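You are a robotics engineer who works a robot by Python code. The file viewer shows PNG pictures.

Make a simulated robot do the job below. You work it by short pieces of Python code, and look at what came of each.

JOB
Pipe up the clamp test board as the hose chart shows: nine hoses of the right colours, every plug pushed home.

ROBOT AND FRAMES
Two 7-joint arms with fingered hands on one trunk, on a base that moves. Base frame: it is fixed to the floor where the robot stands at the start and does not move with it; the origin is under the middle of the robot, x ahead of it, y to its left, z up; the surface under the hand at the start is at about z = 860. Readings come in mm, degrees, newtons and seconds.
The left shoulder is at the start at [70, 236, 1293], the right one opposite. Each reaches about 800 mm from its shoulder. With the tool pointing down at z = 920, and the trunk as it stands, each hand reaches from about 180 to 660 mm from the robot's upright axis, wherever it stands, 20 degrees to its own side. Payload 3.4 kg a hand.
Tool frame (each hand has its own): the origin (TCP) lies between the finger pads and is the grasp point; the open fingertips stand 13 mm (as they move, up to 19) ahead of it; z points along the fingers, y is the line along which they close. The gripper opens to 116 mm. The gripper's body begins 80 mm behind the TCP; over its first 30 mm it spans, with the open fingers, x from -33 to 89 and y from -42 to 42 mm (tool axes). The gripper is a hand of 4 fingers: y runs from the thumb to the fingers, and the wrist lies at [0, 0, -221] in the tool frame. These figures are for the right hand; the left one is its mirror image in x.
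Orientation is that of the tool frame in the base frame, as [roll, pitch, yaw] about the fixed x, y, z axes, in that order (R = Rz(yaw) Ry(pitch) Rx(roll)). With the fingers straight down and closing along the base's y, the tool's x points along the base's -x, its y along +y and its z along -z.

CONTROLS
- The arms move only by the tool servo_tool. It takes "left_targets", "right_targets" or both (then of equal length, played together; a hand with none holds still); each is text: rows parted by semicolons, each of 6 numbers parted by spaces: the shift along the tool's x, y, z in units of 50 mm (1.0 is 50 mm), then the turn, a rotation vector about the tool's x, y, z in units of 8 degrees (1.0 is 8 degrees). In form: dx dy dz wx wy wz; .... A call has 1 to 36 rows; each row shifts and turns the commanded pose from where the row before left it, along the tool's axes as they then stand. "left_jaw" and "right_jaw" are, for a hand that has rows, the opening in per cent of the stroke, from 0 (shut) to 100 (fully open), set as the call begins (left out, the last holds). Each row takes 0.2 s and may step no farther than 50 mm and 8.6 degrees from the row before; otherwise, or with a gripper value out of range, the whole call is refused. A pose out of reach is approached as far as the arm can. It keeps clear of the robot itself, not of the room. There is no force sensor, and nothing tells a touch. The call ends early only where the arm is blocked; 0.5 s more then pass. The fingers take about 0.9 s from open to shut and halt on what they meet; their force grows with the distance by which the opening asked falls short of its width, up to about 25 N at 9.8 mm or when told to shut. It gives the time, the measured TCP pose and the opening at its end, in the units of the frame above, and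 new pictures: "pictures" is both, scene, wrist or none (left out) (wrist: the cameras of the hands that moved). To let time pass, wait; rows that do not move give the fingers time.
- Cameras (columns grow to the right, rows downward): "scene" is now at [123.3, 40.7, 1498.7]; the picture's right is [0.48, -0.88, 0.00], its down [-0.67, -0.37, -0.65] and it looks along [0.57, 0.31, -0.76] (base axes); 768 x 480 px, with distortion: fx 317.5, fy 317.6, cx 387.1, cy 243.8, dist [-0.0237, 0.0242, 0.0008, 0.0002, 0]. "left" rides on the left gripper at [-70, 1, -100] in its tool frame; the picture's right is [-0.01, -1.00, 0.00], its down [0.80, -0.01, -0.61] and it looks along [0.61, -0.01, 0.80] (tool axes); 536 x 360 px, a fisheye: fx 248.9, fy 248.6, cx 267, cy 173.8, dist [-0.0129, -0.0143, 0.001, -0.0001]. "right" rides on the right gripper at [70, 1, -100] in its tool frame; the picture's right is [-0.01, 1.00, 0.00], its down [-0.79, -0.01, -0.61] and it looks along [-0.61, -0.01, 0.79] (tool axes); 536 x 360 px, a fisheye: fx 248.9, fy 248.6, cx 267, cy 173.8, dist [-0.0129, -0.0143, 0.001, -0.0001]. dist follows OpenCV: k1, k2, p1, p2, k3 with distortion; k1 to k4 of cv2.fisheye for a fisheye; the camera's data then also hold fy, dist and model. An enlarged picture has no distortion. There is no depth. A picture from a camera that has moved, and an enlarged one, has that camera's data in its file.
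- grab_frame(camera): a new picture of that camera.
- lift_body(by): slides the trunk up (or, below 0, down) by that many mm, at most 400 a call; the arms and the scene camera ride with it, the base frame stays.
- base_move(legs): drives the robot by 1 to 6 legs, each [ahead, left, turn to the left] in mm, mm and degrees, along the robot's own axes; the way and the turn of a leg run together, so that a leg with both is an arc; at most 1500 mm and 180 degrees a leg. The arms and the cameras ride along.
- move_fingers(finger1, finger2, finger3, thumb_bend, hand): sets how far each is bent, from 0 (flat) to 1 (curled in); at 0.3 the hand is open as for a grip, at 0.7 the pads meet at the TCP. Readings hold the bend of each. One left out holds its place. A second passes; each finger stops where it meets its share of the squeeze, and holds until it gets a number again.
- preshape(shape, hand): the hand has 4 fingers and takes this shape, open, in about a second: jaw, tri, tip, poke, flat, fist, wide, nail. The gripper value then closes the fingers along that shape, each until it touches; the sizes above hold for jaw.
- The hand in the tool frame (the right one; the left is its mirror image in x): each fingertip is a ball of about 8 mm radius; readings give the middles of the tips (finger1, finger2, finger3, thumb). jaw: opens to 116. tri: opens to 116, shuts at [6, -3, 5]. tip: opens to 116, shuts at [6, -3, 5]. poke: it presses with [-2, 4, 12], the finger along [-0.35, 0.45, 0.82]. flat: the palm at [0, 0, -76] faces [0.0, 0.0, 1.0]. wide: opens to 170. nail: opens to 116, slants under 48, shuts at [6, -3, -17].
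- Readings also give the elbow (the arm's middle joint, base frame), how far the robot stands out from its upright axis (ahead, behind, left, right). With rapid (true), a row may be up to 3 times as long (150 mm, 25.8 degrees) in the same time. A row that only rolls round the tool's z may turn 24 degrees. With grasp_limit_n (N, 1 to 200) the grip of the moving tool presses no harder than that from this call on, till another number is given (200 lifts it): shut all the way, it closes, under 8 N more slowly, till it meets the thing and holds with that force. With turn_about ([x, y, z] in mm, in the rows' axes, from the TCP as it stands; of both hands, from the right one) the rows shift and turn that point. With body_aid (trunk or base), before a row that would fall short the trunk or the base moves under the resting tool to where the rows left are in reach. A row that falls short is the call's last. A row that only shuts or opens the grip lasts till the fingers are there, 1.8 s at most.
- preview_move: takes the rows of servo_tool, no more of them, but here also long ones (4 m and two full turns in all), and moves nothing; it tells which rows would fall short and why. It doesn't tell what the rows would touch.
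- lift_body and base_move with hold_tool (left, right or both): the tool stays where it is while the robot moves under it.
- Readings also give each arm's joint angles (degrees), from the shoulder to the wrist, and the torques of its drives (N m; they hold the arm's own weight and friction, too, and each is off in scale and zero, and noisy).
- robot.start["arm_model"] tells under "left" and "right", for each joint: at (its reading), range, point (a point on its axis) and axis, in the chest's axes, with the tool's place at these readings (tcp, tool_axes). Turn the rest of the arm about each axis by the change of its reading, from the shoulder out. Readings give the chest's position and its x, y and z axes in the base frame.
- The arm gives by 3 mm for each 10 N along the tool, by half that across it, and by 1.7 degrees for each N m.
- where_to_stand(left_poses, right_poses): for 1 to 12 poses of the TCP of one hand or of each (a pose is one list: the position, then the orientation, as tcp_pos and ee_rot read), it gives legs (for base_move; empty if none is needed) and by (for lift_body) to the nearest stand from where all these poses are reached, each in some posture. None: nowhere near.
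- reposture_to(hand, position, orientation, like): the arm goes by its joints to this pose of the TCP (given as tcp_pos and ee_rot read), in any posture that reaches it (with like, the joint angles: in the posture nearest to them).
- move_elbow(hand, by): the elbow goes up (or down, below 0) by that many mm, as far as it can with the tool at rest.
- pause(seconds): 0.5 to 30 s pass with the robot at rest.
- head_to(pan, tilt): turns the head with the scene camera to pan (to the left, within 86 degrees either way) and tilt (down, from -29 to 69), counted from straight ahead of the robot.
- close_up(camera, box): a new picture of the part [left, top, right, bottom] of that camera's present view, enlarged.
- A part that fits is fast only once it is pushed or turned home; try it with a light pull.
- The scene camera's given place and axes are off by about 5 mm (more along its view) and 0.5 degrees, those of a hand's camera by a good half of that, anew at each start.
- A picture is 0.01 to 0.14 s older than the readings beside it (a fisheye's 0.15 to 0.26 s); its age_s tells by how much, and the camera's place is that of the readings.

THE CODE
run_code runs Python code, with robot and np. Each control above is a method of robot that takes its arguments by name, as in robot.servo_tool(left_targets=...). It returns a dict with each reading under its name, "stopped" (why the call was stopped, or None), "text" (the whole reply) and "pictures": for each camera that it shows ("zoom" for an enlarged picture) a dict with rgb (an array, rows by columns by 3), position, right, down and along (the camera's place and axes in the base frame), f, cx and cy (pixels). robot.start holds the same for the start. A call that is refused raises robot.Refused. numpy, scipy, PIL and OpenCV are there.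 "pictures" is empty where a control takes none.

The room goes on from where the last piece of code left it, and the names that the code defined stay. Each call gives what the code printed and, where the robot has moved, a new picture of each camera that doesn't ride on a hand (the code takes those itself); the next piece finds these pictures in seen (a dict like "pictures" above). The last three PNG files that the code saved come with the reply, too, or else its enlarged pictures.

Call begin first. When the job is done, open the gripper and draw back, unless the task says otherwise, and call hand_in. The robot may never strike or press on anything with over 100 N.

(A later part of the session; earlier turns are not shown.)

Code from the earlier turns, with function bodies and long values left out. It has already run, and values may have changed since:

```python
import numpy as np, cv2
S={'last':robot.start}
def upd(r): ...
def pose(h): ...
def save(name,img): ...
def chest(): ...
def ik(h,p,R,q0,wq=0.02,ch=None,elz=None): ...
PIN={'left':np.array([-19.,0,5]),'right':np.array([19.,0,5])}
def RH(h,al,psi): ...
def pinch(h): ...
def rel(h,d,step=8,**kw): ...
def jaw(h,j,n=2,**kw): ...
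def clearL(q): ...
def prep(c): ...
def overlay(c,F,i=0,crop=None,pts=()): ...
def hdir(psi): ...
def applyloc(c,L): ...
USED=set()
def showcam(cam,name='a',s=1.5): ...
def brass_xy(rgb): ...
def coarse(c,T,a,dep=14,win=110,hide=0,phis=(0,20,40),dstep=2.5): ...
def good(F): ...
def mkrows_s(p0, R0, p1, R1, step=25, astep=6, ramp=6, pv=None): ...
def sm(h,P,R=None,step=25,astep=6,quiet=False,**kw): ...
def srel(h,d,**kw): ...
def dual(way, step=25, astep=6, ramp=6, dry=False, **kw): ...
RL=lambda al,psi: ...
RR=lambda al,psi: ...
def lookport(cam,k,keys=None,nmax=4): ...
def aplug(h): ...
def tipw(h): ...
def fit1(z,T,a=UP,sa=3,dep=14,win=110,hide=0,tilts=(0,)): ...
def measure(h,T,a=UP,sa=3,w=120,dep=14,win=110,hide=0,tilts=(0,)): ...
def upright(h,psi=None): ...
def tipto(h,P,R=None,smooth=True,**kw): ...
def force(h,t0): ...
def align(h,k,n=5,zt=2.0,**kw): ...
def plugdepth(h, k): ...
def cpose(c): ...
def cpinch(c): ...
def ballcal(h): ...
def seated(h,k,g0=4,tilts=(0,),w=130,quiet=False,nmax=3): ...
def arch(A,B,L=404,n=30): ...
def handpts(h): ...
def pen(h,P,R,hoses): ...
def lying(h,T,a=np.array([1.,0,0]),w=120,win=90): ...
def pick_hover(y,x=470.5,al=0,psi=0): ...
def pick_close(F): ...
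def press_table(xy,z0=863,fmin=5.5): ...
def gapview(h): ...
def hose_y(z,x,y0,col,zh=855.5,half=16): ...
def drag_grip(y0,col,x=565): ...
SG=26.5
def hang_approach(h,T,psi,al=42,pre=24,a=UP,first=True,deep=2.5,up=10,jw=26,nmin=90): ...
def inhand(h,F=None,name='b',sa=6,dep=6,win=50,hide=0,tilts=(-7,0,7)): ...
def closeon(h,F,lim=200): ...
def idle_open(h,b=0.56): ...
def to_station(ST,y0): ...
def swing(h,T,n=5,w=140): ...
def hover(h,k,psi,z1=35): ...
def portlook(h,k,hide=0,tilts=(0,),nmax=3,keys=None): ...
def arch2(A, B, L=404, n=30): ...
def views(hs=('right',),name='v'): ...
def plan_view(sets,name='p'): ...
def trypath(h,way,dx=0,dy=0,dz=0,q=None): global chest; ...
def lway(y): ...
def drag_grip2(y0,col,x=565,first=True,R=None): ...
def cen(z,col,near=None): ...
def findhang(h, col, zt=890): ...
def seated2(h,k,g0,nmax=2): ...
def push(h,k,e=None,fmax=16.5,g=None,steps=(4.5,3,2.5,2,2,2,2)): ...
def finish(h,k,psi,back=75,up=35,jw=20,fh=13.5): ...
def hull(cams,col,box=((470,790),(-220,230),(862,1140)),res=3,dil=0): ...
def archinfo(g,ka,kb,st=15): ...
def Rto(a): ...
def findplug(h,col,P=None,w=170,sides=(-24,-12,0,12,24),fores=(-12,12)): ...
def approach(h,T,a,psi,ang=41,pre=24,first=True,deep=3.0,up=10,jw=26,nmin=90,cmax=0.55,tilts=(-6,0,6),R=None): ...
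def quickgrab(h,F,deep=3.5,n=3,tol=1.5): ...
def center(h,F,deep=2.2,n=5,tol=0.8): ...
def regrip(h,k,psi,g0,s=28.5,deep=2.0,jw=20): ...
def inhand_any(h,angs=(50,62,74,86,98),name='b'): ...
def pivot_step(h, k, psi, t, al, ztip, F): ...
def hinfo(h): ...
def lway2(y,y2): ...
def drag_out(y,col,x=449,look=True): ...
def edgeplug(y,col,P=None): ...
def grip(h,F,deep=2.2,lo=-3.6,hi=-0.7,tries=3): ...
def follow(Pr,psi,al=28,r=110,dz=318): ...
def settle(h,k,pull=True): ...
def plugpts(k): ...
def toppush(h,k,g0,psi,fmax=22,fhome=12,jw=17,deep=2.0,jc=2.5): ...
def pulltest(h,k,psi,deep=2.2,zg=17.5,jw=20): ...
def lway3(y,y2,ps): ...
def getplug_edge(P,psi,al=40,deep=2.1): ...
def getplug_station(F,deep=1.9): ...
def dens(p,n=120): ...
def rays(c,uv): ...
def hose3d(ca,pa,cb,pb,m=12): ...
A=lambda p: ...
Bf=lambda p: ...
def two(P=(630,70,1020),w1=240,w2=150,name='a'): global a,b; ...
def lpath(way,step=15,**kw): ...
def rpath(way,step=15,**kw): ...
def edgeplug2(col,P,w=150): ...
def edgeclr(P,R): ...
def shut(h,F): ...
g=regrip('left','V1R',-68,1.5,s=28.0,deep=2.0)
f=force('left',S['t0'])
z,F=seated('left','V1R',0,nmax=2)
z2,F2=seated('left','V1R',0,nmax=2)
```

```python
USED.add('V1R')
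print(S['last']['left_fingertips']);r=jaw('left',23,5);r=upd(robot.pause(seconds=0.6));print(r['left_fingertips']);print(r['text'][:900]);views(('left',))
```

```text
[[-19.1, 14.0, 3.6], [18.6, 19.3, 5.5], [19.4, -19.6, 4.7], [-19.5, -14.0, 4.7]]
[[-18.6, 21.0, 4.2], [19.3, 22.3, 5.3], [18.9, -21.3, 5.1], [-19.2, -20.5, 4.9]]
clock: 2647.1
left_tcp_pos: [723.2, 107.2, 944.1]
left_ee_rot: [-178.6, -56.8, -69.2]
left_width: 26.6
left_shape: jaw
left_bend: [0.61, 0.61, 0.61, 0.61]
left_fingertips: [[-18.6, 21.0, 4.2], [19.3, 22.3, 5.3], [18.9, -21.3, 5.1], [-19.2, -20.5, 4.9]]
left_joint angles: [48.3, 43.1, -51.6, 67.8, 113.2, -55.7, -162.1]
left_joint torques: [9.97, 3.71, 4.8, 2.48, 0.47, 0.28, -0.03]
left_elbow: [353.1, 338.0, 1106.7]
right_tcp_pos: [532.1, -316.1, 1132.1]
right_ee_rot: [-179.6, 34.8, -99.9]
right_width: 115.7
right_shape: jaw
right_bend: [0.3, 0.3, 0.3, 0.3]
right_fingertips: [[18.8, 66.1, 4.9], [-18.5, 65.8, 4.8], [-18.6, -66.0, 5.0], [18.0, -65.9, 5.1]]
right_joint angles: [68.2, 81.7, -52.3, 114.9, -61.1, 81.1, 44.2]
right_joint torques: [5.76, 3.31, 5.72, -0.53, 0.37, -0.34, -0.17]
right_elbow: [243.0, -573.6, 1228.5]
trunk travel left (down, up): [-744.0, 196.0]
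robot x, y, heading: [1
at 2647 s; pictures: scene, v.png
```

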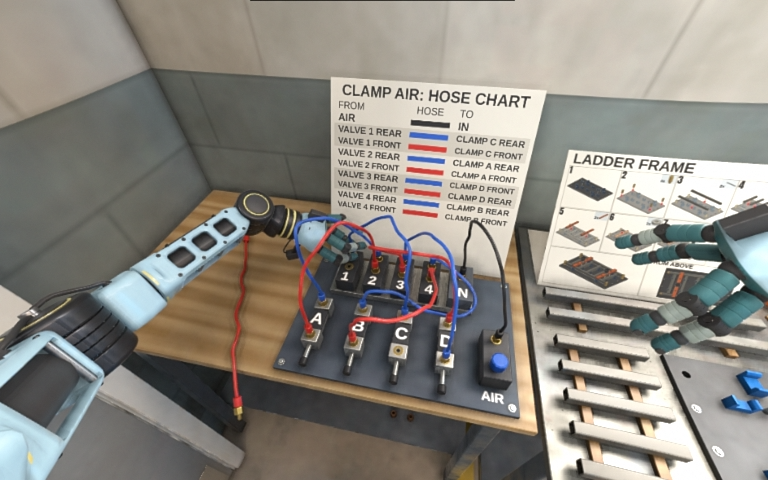

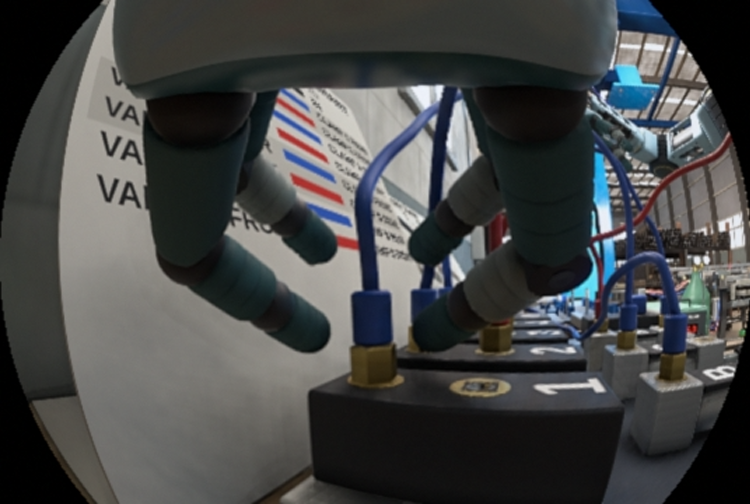

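```python
R=pose('left')[1];cp,cR=chest()
way=[([708,150,935],R),([708,205,960],R),([700,245,1030],RL(45,-60)),([665,275,1090],RL(30,-45))]
trypath('left',way);lpath(way,step=12);two((660,70,1000),220,170);views(('left',))
```

```text
[708 150 935] [  46.   48.  -49.   70.  116.  -59. -165.] 0.0 78 [ 338.  353. 1114.]
   [708 205 960] [  48.   52.  -47.   65.  120.  -66. -169.] 0.0 66 [ 334.  365. 1129.]
   [ 700  245 1030] [  58.   60.  -49.   76.  108.  -70. -145.] 0.0 40 [ 322.  390. 1172.]
   [ 665  275 1090] [  68.   66.  -51.   89.   94.  -81. -116.] 0.0 26 [ 310.  404. 1205.]
max span 618 rows 27
L [ 665.95  276.8  1090.96] [0.95 1.8  0.96] [  70.   67.  -53.   89.   94.  -80. -116.] clear 23 
R [ 531.   -327.41 1119.08] [-0.1  0.4  0.1] [ 68.  82. -52. 115. -61.  81.  44.]
at 2653 s; pictures: scene, a.png, v.png
```

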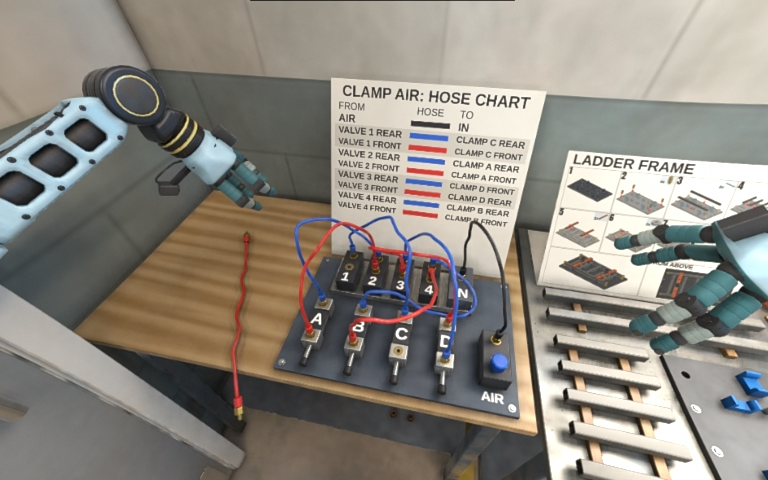

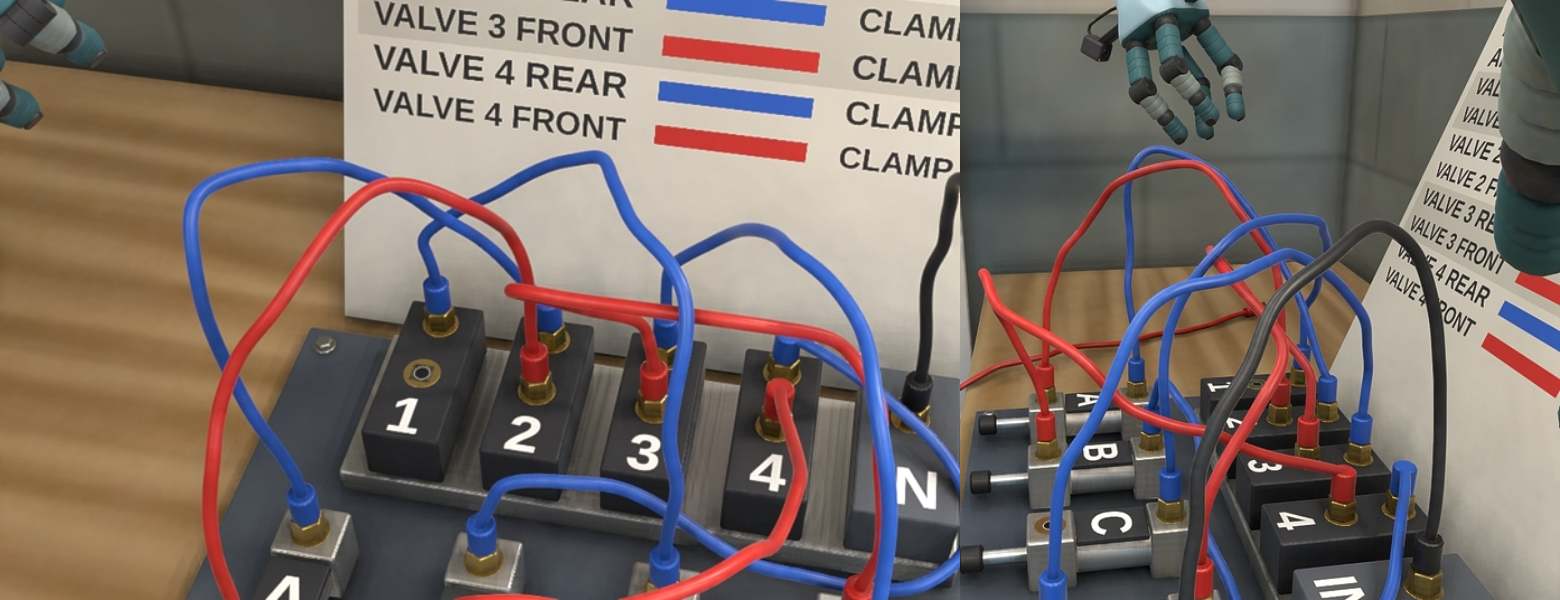

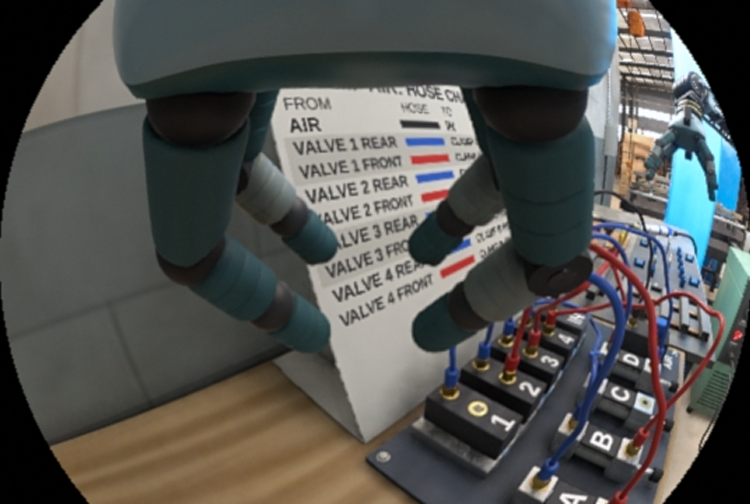

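```python
r=upd(robot.base_move(legs=[[-92,0,0]]));print(r['stopped'],pinch('left'),pinch('right'),chest()[0]);cp,cR=chest()
lpath([([500,285,1010],RL(22,-15)),([420,280,930],RL(18,2)),([386,276,888],RL(16,6))],step=18,left_jaw=24);upd(robot.pause(seconds=0.7))
F=edgeplug2('red',[378,268,822]);print(F['T'],F['a'],np.degrees(np.arccos(F['a'][2])),np.degrees(np.arctan2(F['a'][1],F['a'][0])))
FB=F;a_=F['a']
for ang in (44,48,52):
  for p0 in (-10,0,8):
    R=Rto(a_)@RH('left',ang,p0);d=np.cross(R[:,1],a_);d*=np.sign(d@R[:,2]);Pg=F['T']+a_*SG+2.1*d
    q,e=ik('left',Pg-R@PIN['left'],R,np.array(S['last']['left_joint angles']))
    print(ang,p0,'edge %.1f'%edgeclr(Pg,R),'z',R[:,2],q.round(),'%.1f'%e,'door %.0f'%clearL(q))
```

```text
None [ 575.7   275.79 1090.78] [ 439.59 -327.11 1118.78] [  22.8  -68.5 1237.4]
max span 648 rows 21
L [384.13 276.56 888.27] [-1.87  0.56  0.27] [ 43.  91. -70. 130.  58. -59. -35.] clear 58 
R [ 437.61 -327.49 1119.16] [-1.98 -0.38  0.38] [ 68.  82. -52. 115. -61.  81.  44.]
58 20 3.6 [377.89 249.36 808.33] [0.7  0.31 0.65] 0.10 108
70 20 3.3 [374.9  249.69 813.76] [0.9  0.3  0.32] 0.50 109
45 20 3.3 [377.97 249.37 808.21] [0.69 0.31 0.65] 0.07 107
[377.97 249.37 808.21] [0.69 0.31 0.65] 49.47580400846505 24.189944929933404
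44 -10 edge 0.2 z [ 0.   -0.43 -0.9 ] [ 35.  75. -64.  95. 102. -58. -83.] 0.0 door 69
44 0 edge -2.7 z [-0.01 -0.31 -0.95] [ 39.  75. -67.  99.  92. -59. -66.] 0.0 door 75
44 8 edge -6.1 z [-0.02 -0.22 -0.97] [ 41.  73. -69. 101.  85. -63. -54.] 0.0 door 77
48 -10 edge 1.8 z [ 0.07 -0.43 -0.9 ] [ 35.  78. -66.  99. 102. -51. -82.] 0.0 door 69
48 0 edge -1.1 z [ 0.06 -0.31 -0.95] [ 38.  78. -69. 103.  90. -54. -64.] 0.0 door 70
48 8 edge -4.7 z [ 0.04 -0.21 -0.98] [ 41.  76. -70. 105.  82. -58. -51.] 0.0 door 73
52 -10 edge 2.0 z [ 0.14 -0.42 -0.9 ] [ 34.  81. -68. 102. 102. -45. -82.] 0.0 door 65
52 0 edge -0.4 z [ 0.13 -0.29 -0.95] [ 38.  80. -70. 106.  87. -48. -61.] 0.0 door 66
52 8 edge -2.7 z [ 0.11 -0.19 -0.98] [ 40.  78. -71. 108.  78. -54. -47.] 0.0 door 69
at 2660 s; pictures: scene, b.png
```

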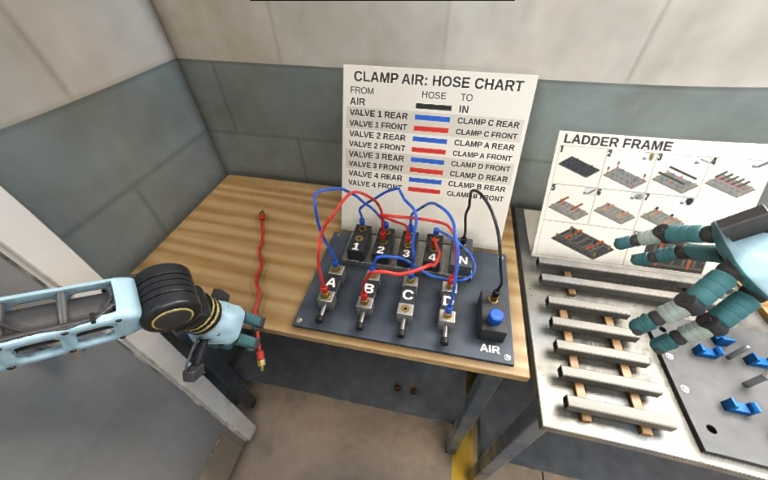

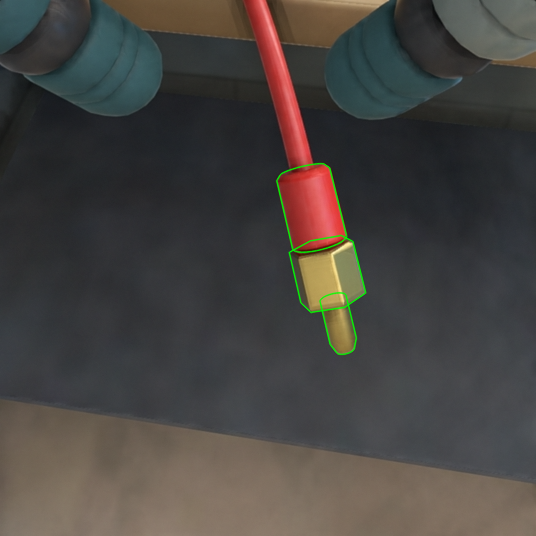

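```python
sm('left',[470,291,905],RL(20,8),step=12,left_jaw=15)
out=drag_grip2(291,'red',x=473,R=RL(20,8));print(out)
```

```text
left pinch [468.99 291.24 904.05] err [-1.01  0.24 -0.95] q [ 47.  79. -65. 115.  61. -64. -41.] clear 67
left pinch [486.29 290.43 890.24] err [ 1.29 -0.57  0.24] q [ 47.  75. -65. 110.  59. -64. -42.] clear 73
hose y 293.25
  z 859.1 [ 0.01 -0.26  4.57]
  z 859.3 [-1.4   0.34  9.71]
[[-19.6, 13.4, 3.9], [18.3, 14.6, 4.8], [19.1, -14.1, 5.8], [-19.1, -13.6, 5.0]]
[[-19.8, 9.2, 6.2], [18.5, 5.9, 5.5], [19.3, -5.9, 5.7], [-17.8, -5.1, 6.1]]
gap 14.299999999999999 [472.71 291.5  862.31]
(np.float64(288.875), 14.299999999999999)
at 2676 s; pictures: scene, a.png
```

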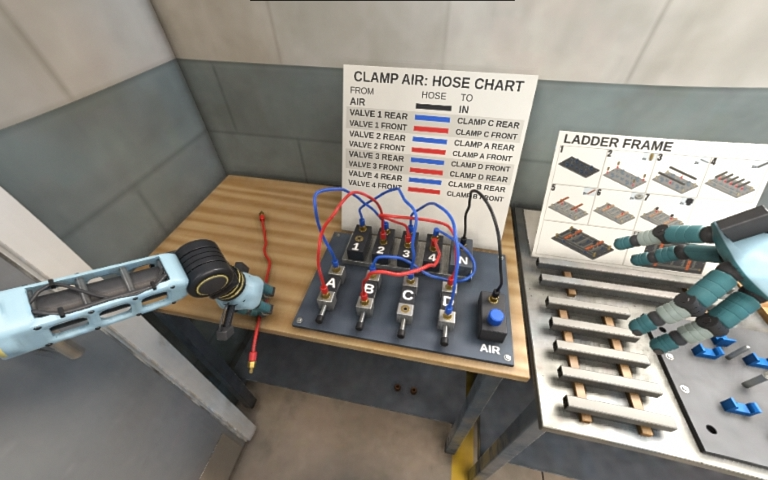

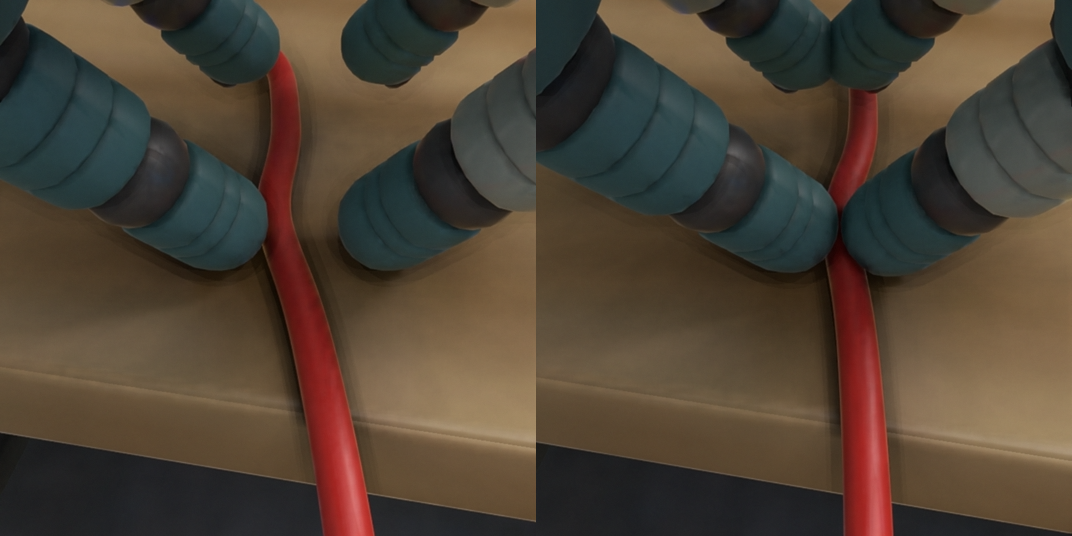

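```python
sm('left',[456,293,862.5],RL(20,4),step=5)
rel('left',[0,0,-2],step=2);jaw('left',20,4);rel('left',[0,0,36],step=6)
sm('left',[384,278,885],RL(14,6),step=12,left_jaw=24);upd(robot.pause(seconds=0.7))
F=edgeplug2('red',[380,268,812]);print(F['T'],F['a'],np.degrees(np.arccos(F['a'][2])),np.degrees(np.arctan2(F['a'][1],F['a'][0])))
FB=F;a_=F['a']
for ang in (44,48):
  for p0 in (-14,-7,0):
    R=Rto(a_)@RH('left',ang,p0);d=np.cross(R[:,1],a_);d*=np.sign(d@R[:,2]);Pg=F['T']+a_*SG+2.1*d
    q,e=ik('left',Pg-R@PIN['left'],R,np.array(S['last']['left_joint angles']))
    print(ang,p0,'edge %.1f'%edgeclr(Pg,R),'z',R[:,2],q.round(),'%.1f'%e,'door %.0f'%clearL(q))
```

```text
left pinch [456.33 292.9  862.5 ] err [ 0.33 -0.1   0.  ] q [ 45.  80. -71. 114.  56. -56. -42.] clear 67
left pinch [383.46 278.42 885.24] err [-0.54  0.42  0.24] q [ 44.  89. -70. 128.  61. -60. -38.] clear 59
45 20 3.6 [373.94 256.05 780.55] [0.61 0.25 0.76] 0.14 97
58 20 3.1 [367.01 255.46 789.64] [0.84 0.27 0.46] 0.37 93
70 20 2.7 [363.37 255.46 796.05] [0.92 0.27 0.3 ] 0.38 95
[373.94 256.05 780.55] [0.61 0.25 0.76] 40.97145190369054 22.405425659721402
44 -14 edge 5.8 z [ 0.11 -0.4  -0.91] [ 33.  78. -69.  99.  99. -45. -88.] 0.0 door 69
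44 -7 edge 9.7 z [ 0.12 -0.32 -0.94] [ 36.  78. -71. 102.  90. -46. -74.] 0.0 door 69
44 0 edge 6.2 z [ 0.11 -0.24 -0.96] [ 38.  78. -72. 105.  81. -48. -60.] 0.0 door 70
48 -14 edge 8.4 z [ 0.18 -0.4  -0.9 ] [ 32.  81. -70. 102. 100. -39. -88.] 0.0 door 66
48 -7 edge 10.2 z [ 0.19 -0.32 -0.93] [ 35.  81. -73. 105.  88. -39. -72.] 0.0 door 66
48 0 edge 8.1 z [ 0.18 -0.23 -0.96] [ 37.  80. -74. 108.  77. -43. -56.] 0.0 door 67
at 2686 s; pictures: scene, b.png
```

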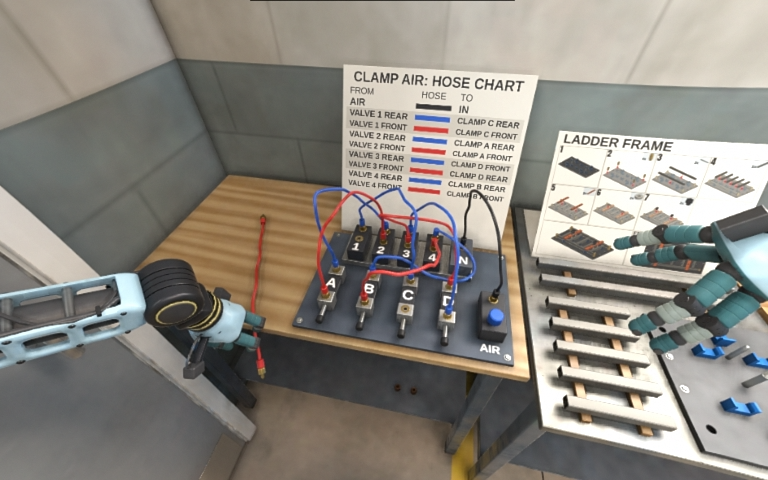

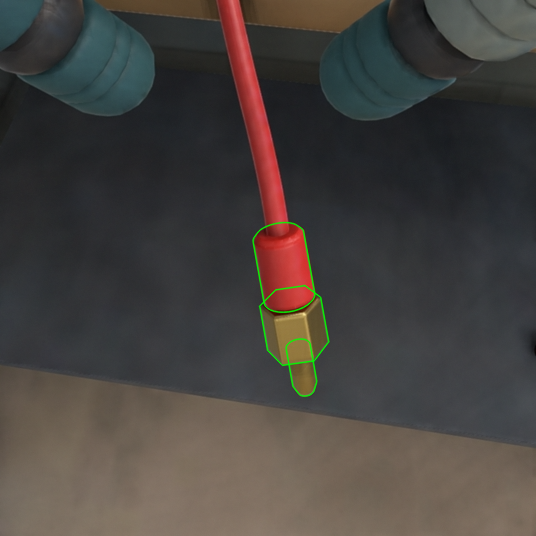

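```python
R=Rto(a_)@RH('left',45,-6);d=np.cross(R[:,1],a_);d*=np.sign(d@R[:,2]);Pg=FB['T']+a_*SG
sm('left',Pg+[-16,0,52],R,step=12,left_jaw=22);sm('left',Pg-17*d+[0,0,3],R,step=8);upd(robot.pause(seconds=0.6))
z,F=measure('left',FB['T'],a_,w=110,sa=5,dep=10,tilts=(-6,0,6));print(F['T'],F['a'],F['cost'],F['ne'])
if F['cost']<0.5:
    ok,F=center('left',F,deep=2.3,tol=0.55,n=7)
    if ok: z,F=shut('left',F);print(hinfo('left'))
views(('left',))
```

```text
left pinch [374.69 261.53 852.06] err [ 0.7  -1.14 -0.5 ] q [ 41.  89. -72. 115.  90. -47. -68.] clear 59
left pinch [377.29 265.93 814.86] err [0.82 0.09 1.49] q [ 38.  84. -74. 109.  89. -43. -70.] clear 62
[373.74 256.93 777.47] [0.58 0.25 0.77] 0.29708925969258515 189
ahead,left,up [18.44  6.41 -6.69] side 0.3 [373.73 256.9  777.45] cost 0.27 170
ahead,left,up [-1.89 -0.62  0.59] side 0.1 [373.72 258.3  777.58] cost 0.32 198
left in hand: angle 46.4 side -0.3 s 26.1 out -1.8 lat 2.0 cost 0.19 156
angle 46.4 s 26.1 out -1.8 lat 2.0
at 2698 s; pictures: scene, a.png, b.png, v.png
```

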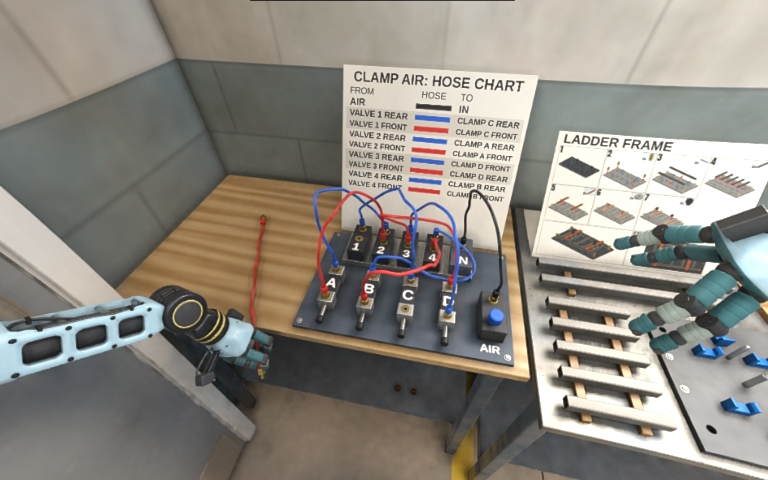

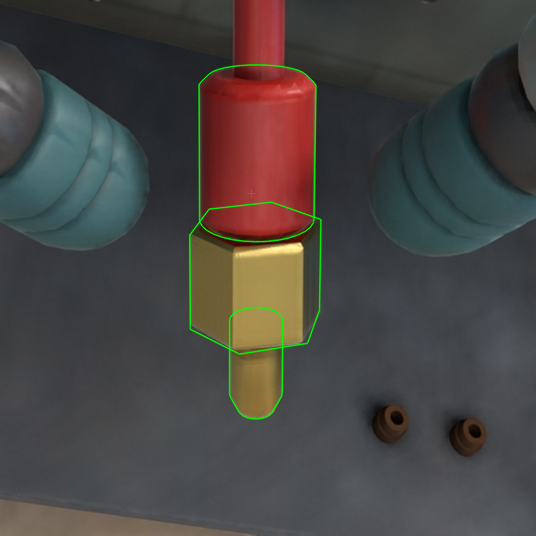

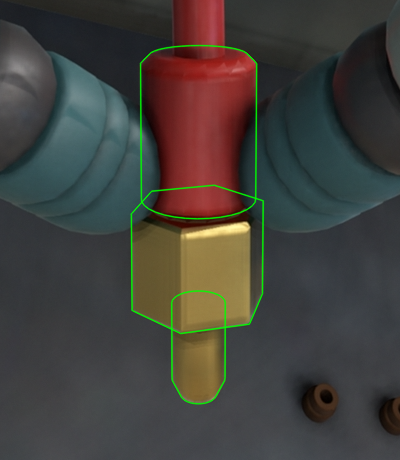

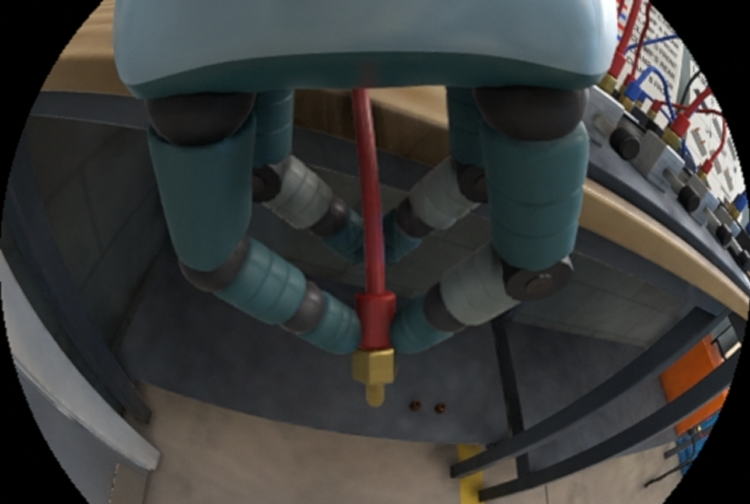

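```python
jaw('left',22,4);upd(robot.pause(seconds=0.6));z,F=measure('left',F['T'],F['a'],sa=6,dep=10,tilts=(-6,0,6))
ok,F=center('left',F,deep=2.55,tol=0.35,n=6);print(ok)
z,F=shut('left',F);print(hinfo('left'))
```

```text
ahead,left,up [ 0.03  0.17 -0.7 ] side 0.4 [373.96 258.67 775.6 ] cost 0.34 199
ahead,left,up [-1.56  0.15  0.26] side 0.5 [374.84 257.91 775.88] cost 0.35 202
ahead,left,up [-2.31 -0.2   0.  ] side 0.6 [375.06 258.52 776.22] cost 0.36 204
True
left in hand: angle 45.8 side 0.6 s 26.2 out -3.5 lat 1.9 cost 0.28 158
angle 45.8 s 26.2 out -3.5 lat 1.9
at 2706 s; pictures: scene, a.png, b.png
```

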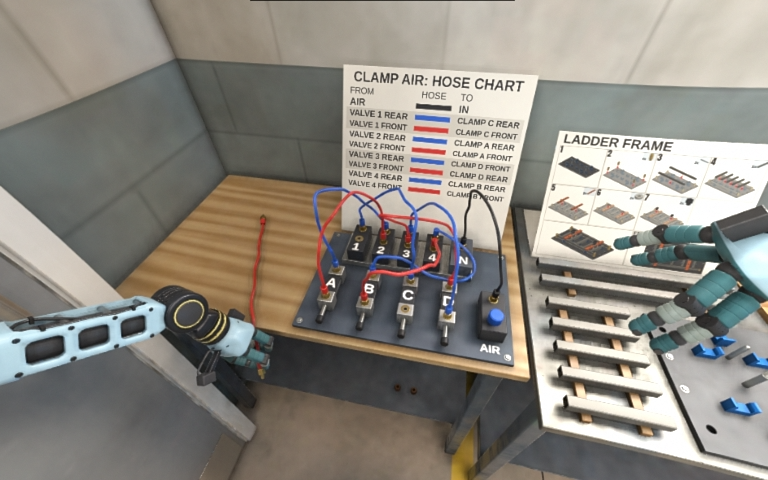

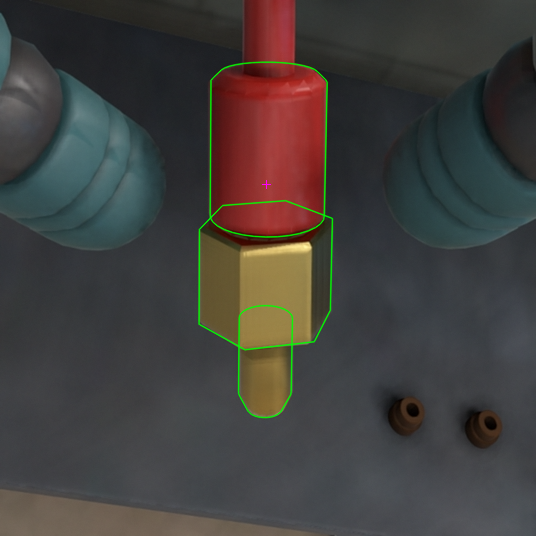

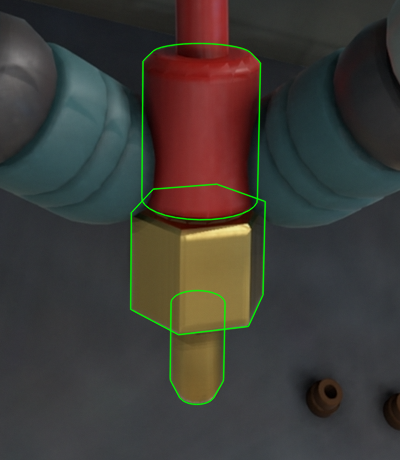

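```python
cp,cR=chest();R0=pose('left')[1];P0=pinch('left')
way=[(P0+[-8,0,25],R0),(P0+[-5,0,90],R0),([440,290,990],RL(10,8)),([495,310,1110],RL(18,12)),([515,320,1200],RL(24,10)),([515,320,1258],RL(26,5))]
way2=[([450,290,1258],RL(26,-12)),([384,252,1250],RL(26,-25))]
trypath('left',way+way2)
lpath(way[:2],step=10);z,F=inhand('left',name=None,tilts=(-6,0,6))
lpath(way[2:3],step=10);z,F=inhand('left',name='b',tilts=(-6,0,6))
```

```text
[383. 267. 818.] [ 38.  83. -73. 108.  90. -45. -71.] 0.0 63 [ 133.  433. 1198.]
   [386. 267. 883.] [ 43.  90. -69. 115.  94. -52. -69.] 0.0 58 [ 116.  438. 1226.]
   [440 290 990] [ 58.  82. -60. 117.  78. -83. -48.] 0.0 65 [ 152.  431. 1217.]
   [ 495  310 1110] [ 72.  74. -53. 107.  79. -97. -49.] 0.0 73 [ 186.  422. 1226.]
   [ 515  320 1200] [  83.   68.  -50.   99.   77. -105.  -56.] 0.0 61 [ 212.  411. 1244.]
   [ 515  320 1258] [  91.   64.  -48.   93.   78. -111.  -63.] 0.0 58 [ 228.  400. 1261.]
   [ 450  290 1258] [  88.   74.  -43.  107.   94. -109.  -69.] 0.0 74 [ 183.  422. 1258.]
   [ 384  252 1250] [  88.   84.  -41.  121.  109. -104.  -72.] 0.0 61 [ 135.  435. 1260.]
max span 679 rows 15
L [386.69 266.23 882.86] [ 1.  -0.7 -0.3] [ 42.  90. -68. 115.  93. -52. -68.] clear 58 
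R [ 438.   -326.61 1118.88] [-0.01  0.08  0.02] [ 68.  82. -52. 115. -61.  81.  44.]
left in hand: angle 48.0 side 0.2 s 26.6 out -3.2 lat 1.8 cost 0.27 154
max span 640 rows 18
L [439.63 290.38 989.43] [-0.37  0.38 -0.57] [ 54.  82. -56. 118.  78. -83. -47.] clear 64 
R [ 438.02 -326.77 1118.84] [ 0.01 -0.16 -0.04] [ 68.  82. -52. 115. -61.  81.  44.]
left in hand: angle 49.2 side 0.5 s 26.6 out -3.0 lat 1.7 cost 0.13 159
at 2714 s; pictures: scene, b.png
```

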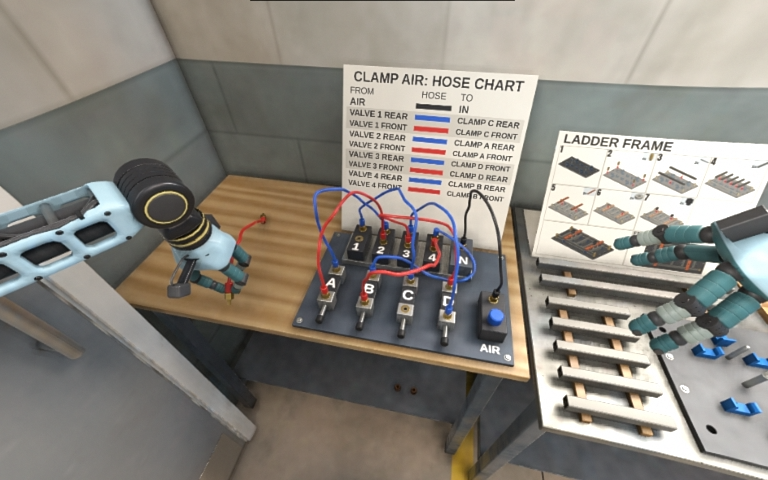

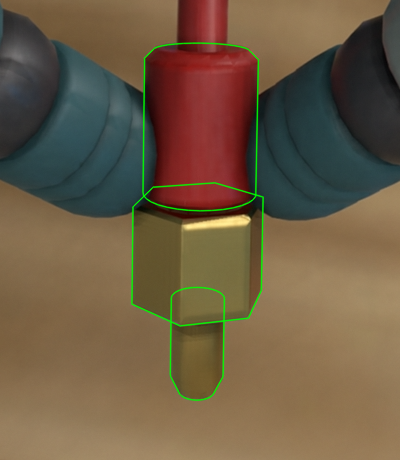

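```python
lpath(way[3:],step=14);z,F=inhand('left',name=None,tilts=(-6,0,4))
lpath(way2,step=12,ramp=8)
rpath([([425,-100,1095],RR(38,48)),([412,50,1060],RR(38,48)),([425,140,960],RR(38,48))],step=20,right_jaw=30)
upd(robot.pause(seconds=2))
z,F=inhand('left',name=None,tilts=(-6,0,4));views(('left','right'))
z,F=findplug('right','red',P=[484,205,920],w=70,sides=(-12,0,12));save('a',overlay(z,F))
```

```text
max span 666 rows 26
L [ 516.76  319.65 1258.6 ] [ 1.76 -0.35  0.6 ] [  93.   64.  -51.   94.   79. -110.  -61.] clear 58 
R [ 438.11 -326.76 1118.74] [ 0.09  0.   -0.1 ] [ 68.  82. -52. 115. -61.  81.  44.]
left in hand: angle 52.7 side 0.4 s 26.7 out -3.2 lat 1.3 cost 0.24 157
max span 666 rows 20
L [ 383.22  252.02 1249.41] [-0.78  0.02 -0.59] [  87.   84.  -40.  122.  109. -105.  -72.] clear 62 
R [ 438.11 -326.76 1118.74] [0. 0. 0.] [ 68.  82. -52. 115. -61.  81.  44.]
max span 596 rows 31
L [ 382.42  252.72 1250.21] [-0.8  0.7  0.8] [  87.   84.  -39.  122.  109. -105.  -71.] clear 59 
R [425.18 139.63 959.1 ] [ 0.18 -0.37 -0.9 ] [  69.   -4.  -89.   93. -140.   68.  142.]
left in hand: angle 54.6 side 0.5 s 26.8 out -3.7 lat 1.9 cost 0.21 158
plug [483.05 204.77 901.61] [-0.01 -0.01  1.  ] 0.11 202
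at 2738 s; pictures: scene, v.png, a.png
```

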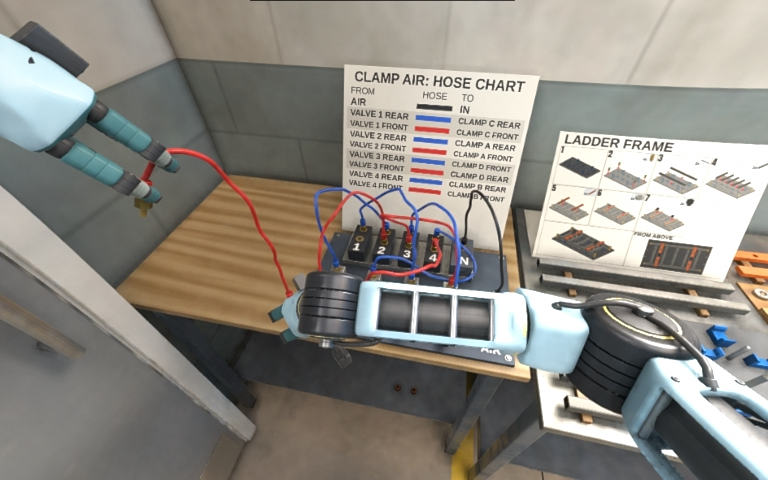

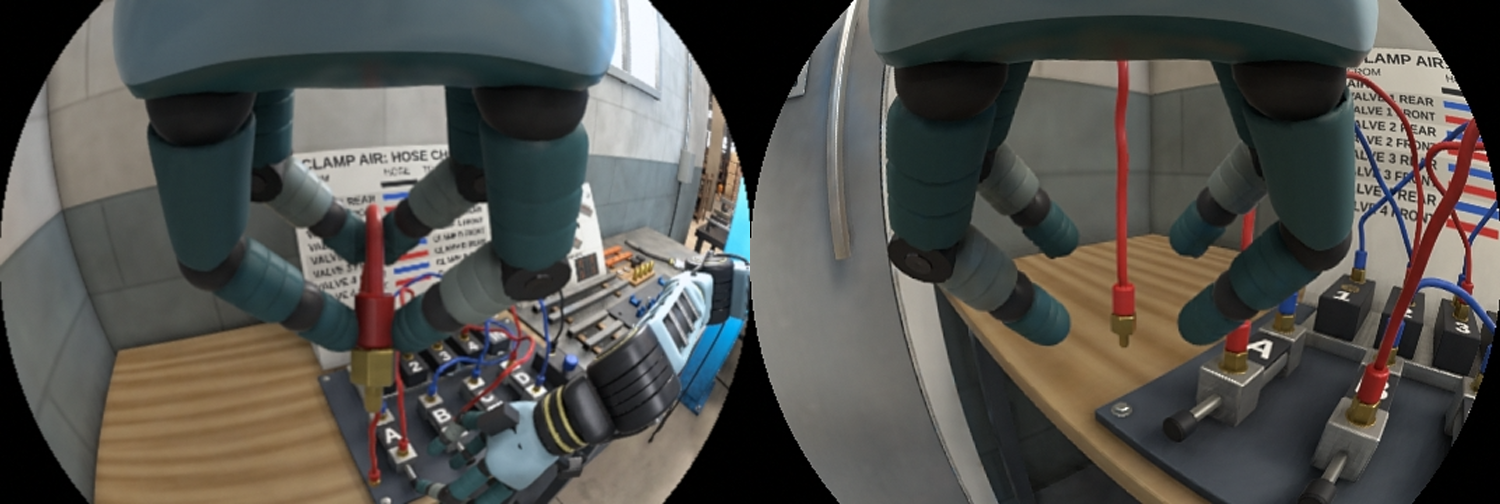

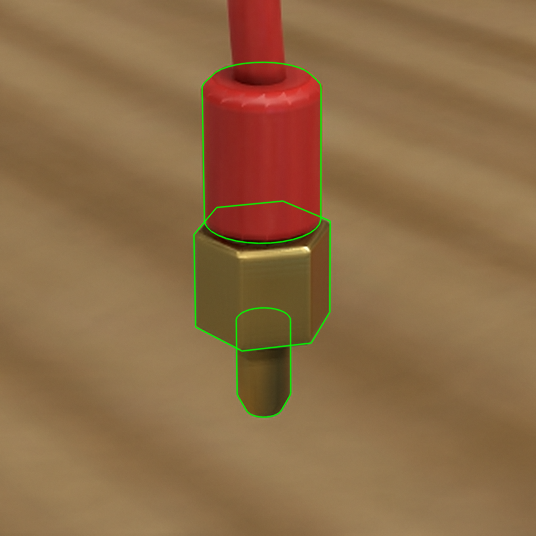

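```python
ok,F=getplug_station(F);print(ok,hinfo('right'))
z,F=inhand('right',name='b',tilts=(-6,0,6));z,F=inhand('left',name=None,tilts=(-6,0,4))
```

```text
2737.8 [483.54 205.31 901.05] 0.03 93
  2738.5 [483.56 205.32 901.04] 0.03 93
  2739.6 [483.5  205.31 901.06] 0.02 93
[483.53 205.31 901.05] [0.03 0.01 0.01]
right pinch [473.98 192.24 933.47] err [ 1.16 -1.19  2.92] q [  67.  -16.  -89.   67. -139.   57.  133.] 
ahead,left,up [17.01  1.07 -3.16] side 0.1 [485.03 204.41 901.43] cost 0.09 176
ahead,left,up [-2.25 -1.04  0.44] side -0.1 [484.48 204.36 900.7 ] cost 0.11 205
right in hand: angle 33.3 side 3.0 s 24.9 out -2.3 lat 0.4 cost 0.27 162
True
True angle 33.3 s 24.9 out -2.3 lat 0.4
right in hand: angle 32.8 side 2.4 s 24.7 out -2.6 lat 0.0 cost 0.18 161
left in hand: angle 54.5 side 0.5 s 26.9 out -3.4 lat 1.9 cost 0.20 158
at 2749 s; pictures: scene, a.png, b.png
```

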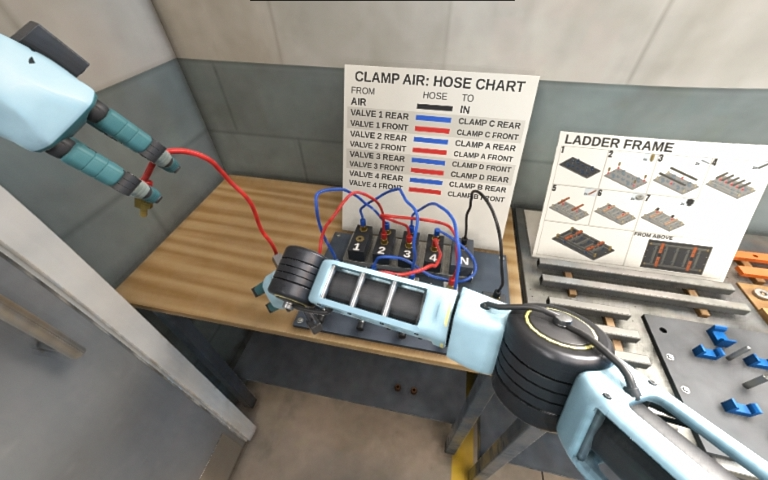

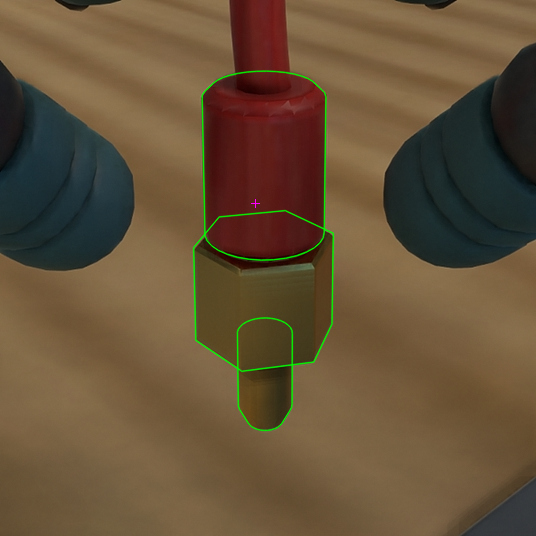

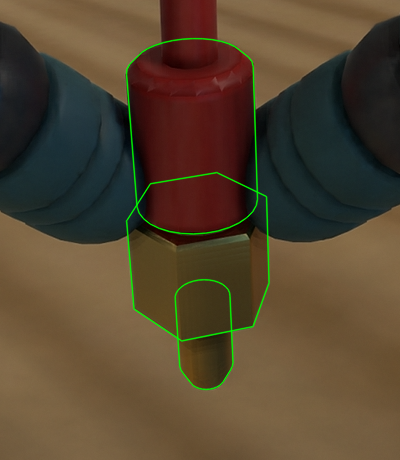

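```python
cp,cR=chest()
WY=[([368,262,1285],RL(28,-33),[452,186,972],RR(34,46)),
([372,190,1295],RL(32,-48),[434,100,982],RR(34,42)),
([380,112,1288],RL(32,-52),[436,15,974],RR(34,34)),
([405,70,1272],RL(32,-52),[462,-23,958],RR(34,26)),
([462,66,1255],RL(32,-52),[514,-23,946],RR(34,24))]
trypath('left',[(w[0],w[1]) for w in WY]);trypath('right',[(w[2],w[3]) for w in WY]+[([518,-23,910],RR(33,24))])
dual(WY[:4],step=13);z,F=inhand('right',name=None,tilts=(-6,0,6));z,F=inhand('left',name=None,tilts=(-6,0,4));views(('left','right'))
```

```text
[ 368  262 1285] [  90.   83.  -36.  116.  115. -109.  -80.] 0.0 59 [ 138.  437. 1263.]
   [ 372  190 1295] [  92.   74.  -36.  118.  118. -105.  -82.] 0.0 71 [ 181.  425. 1265.]
   [ 380  112 1288] [  95.   60.  -41.  120.  114. -102.  -72.] 0.0 57 [ 239.  395. 1274.]
   [ 405   70 1272] [ 95.  53. -47. 119. 107. -99. -69.] 0.0 65 [ 270.  371. 1275.]
   [ 462   66 1255] [ 93.  49. -51. 111. 100. -96. -77.] 0.0 75 [ 285.  358. 1266.]
   [452 186 972] [  71.  -18.  -85.   70. -134.   68.  134.] 0.0  [ 328. -195. 1160.]
   [434 100 982] [  70.    0.  -85.   97. -136.   76.  144.] 0.0  [ 347. -278. 1150.]
   [436  15 974] [  68.   15.  -85.  112. -139.   80.  151.] 0.0  [ 341. -350. 1142.]
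   [462 -23 958] [  67.   20.  -85.  112. -142.   80.  155.] 0.0  [ 334. -374. 1137.]
   [514 -23 946] [  67.   18.  -84.  101. -141.   75.  150.] 0.0  [ 337. -363. 1138.]
   [518 -23 910] [  64.   17.  -86.   96. -143.   71.  150.] 0.0  [ 333. -358. 1125.]
max span 341 rows 27
L [ 405.23   70.04 1271.69] [ 0.23  0.04 -0.31] [ 96.  53. -47. 120. 108. -98. -69.] clear 66 
R [462.16 -23.32 958.16] [ 0.16 -0.32  0.16] [  68.   21.  -86.  114. -142.   80.  157.]
right in hand: angle 32.8 side 2.1 s 24.7 out -2.8 lat -0.2 cost 0.24 160
left in hand: angle 55.3 side 0.1 s 26.7 out -3.5 lat 1.3 cost 0.16 156
at 2756 s; pictures: scene, v.png
```

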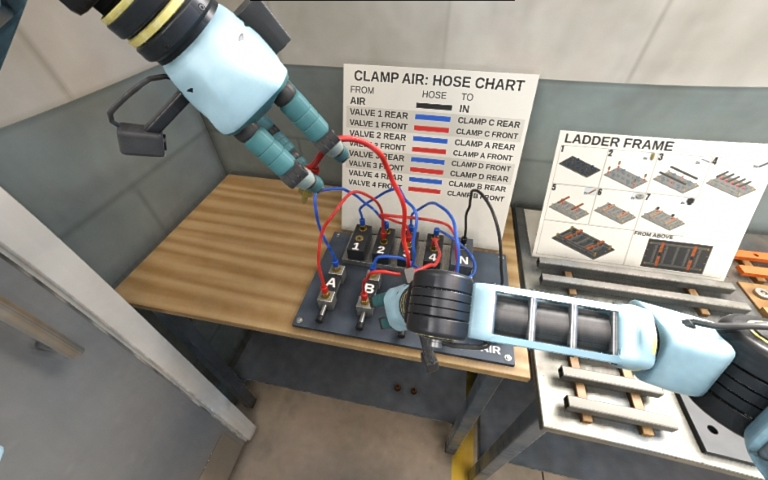

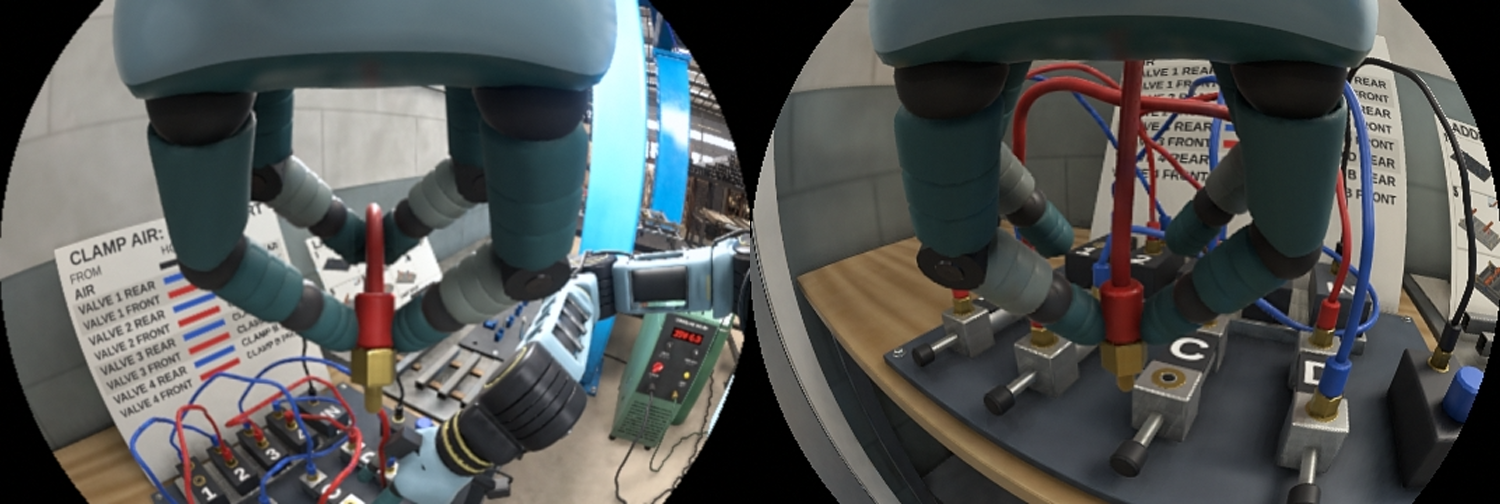

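```python
dual([([462,66,1240],RL(32,-52),[514,-23,944],RR(33,24))],step=8)
ok,e,F=hover('right','CF',24,z1=20);print(ok,e,hinfo('right'));views(('right',))
```

```text
max span 332 rows 14
L [ 461.03   64.64 1241.19] [-0.97 -1.36  1.19] [ 91.  50. -51. 114.  99. -94. -76.] clear 71 
R [515.14 -23.52 943.35] [ 1.14 -0.52 -0.65] [  69.   18.  -85.  101. -139.   74.  151.]
right pinch [518.89 -21.25 939.65] err [-1.73  0.9  -1.09] q [  68.   19.  -84.  100. -138.   72.  150.] 
right in hand: angle 32.9 side 2.0 s 25.0 out -3.1 lat -0.3 cost 0.20 152
right pinch [521.57 -23.03 930.15] err [ 0.71 -1.05  2.04] q [  67.   18.  -85.   98. -138.   71.  150.] 
tip-port [ 2.44 -0.6   6.72] axis [0. 0. 1.] cost 0.18 134 ['CF'] res 0.00
tip-port [-0.56 -0.21  2.45] axis [0.01 0.01 1.  ] cost 0.20 132 ['CF'] res 0.00
True [-0.56 -0.21  2.45] angle 32.9 s 24.7 out -2.4 lat -0.4
at 2766 s; pictures: scene, a.png, v.png
```

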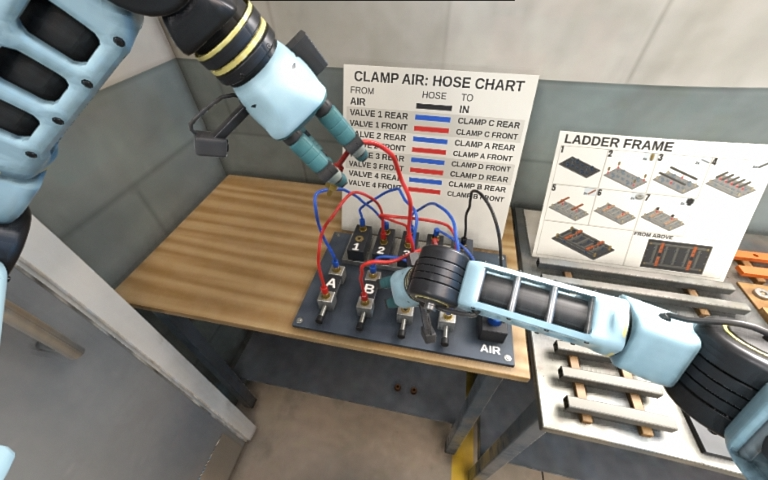

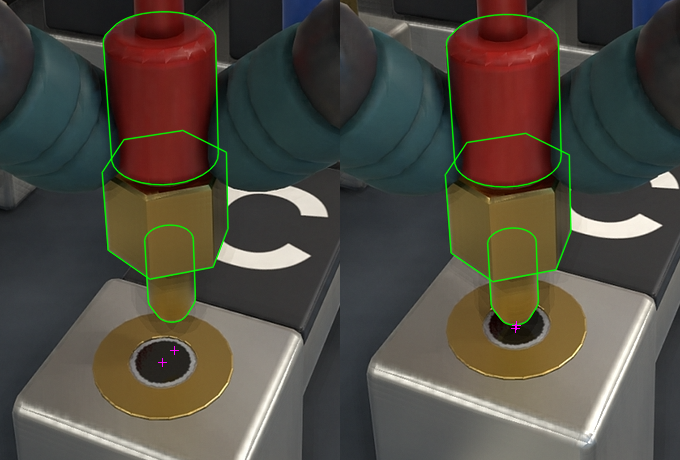

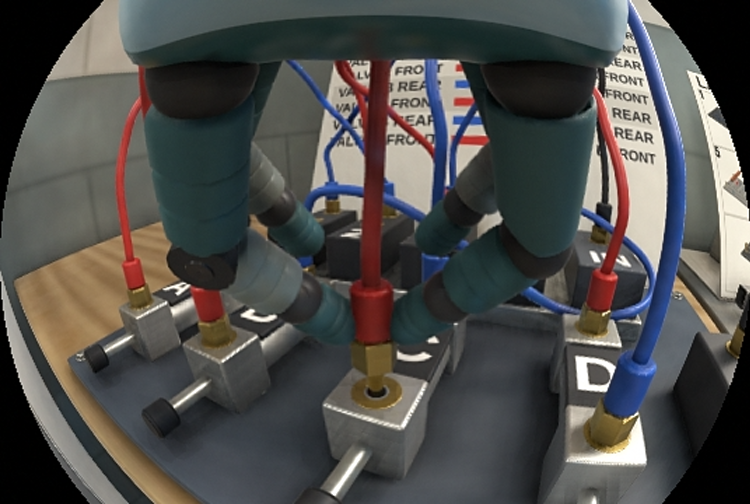

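```python
home,f,g=push('right','CF',e);print(home,f,g)
```

```text
down 7.4 gap 7.6 s 24.9 foot [-0.48 -0.18] axis [-0.03 -0.  ] pinch [0.86 1.1 ] force [0.72 0.15 3.75] cost 0.30 109
down 4.5 gap 5.7 s 23.7 foot [0.56 1.87] axis [0.   0.01] pinch [2.35 2.77] force [-0.01 -0.04  7.27] cost 0.32 110
down 3.0 gap 4.2 s 23.7 foot [0.37 2.09] axis [-0.03 -0.03] pinch [0.84 1.9 ] force [ 0.27 -2.04 11.42] cost 0.61 103
down 2.5 gap -0.5 s 24.6 foot [-0.93  1.2 ] axis [0.05 0.03] pinch [1.65 2.59] force [ 1.   -1.91  9.13] cost 0.49 112
True [ 1.   -1.91  9.13] -0.5419096941425323
at 2772 s; pictures: scene, a.png
```

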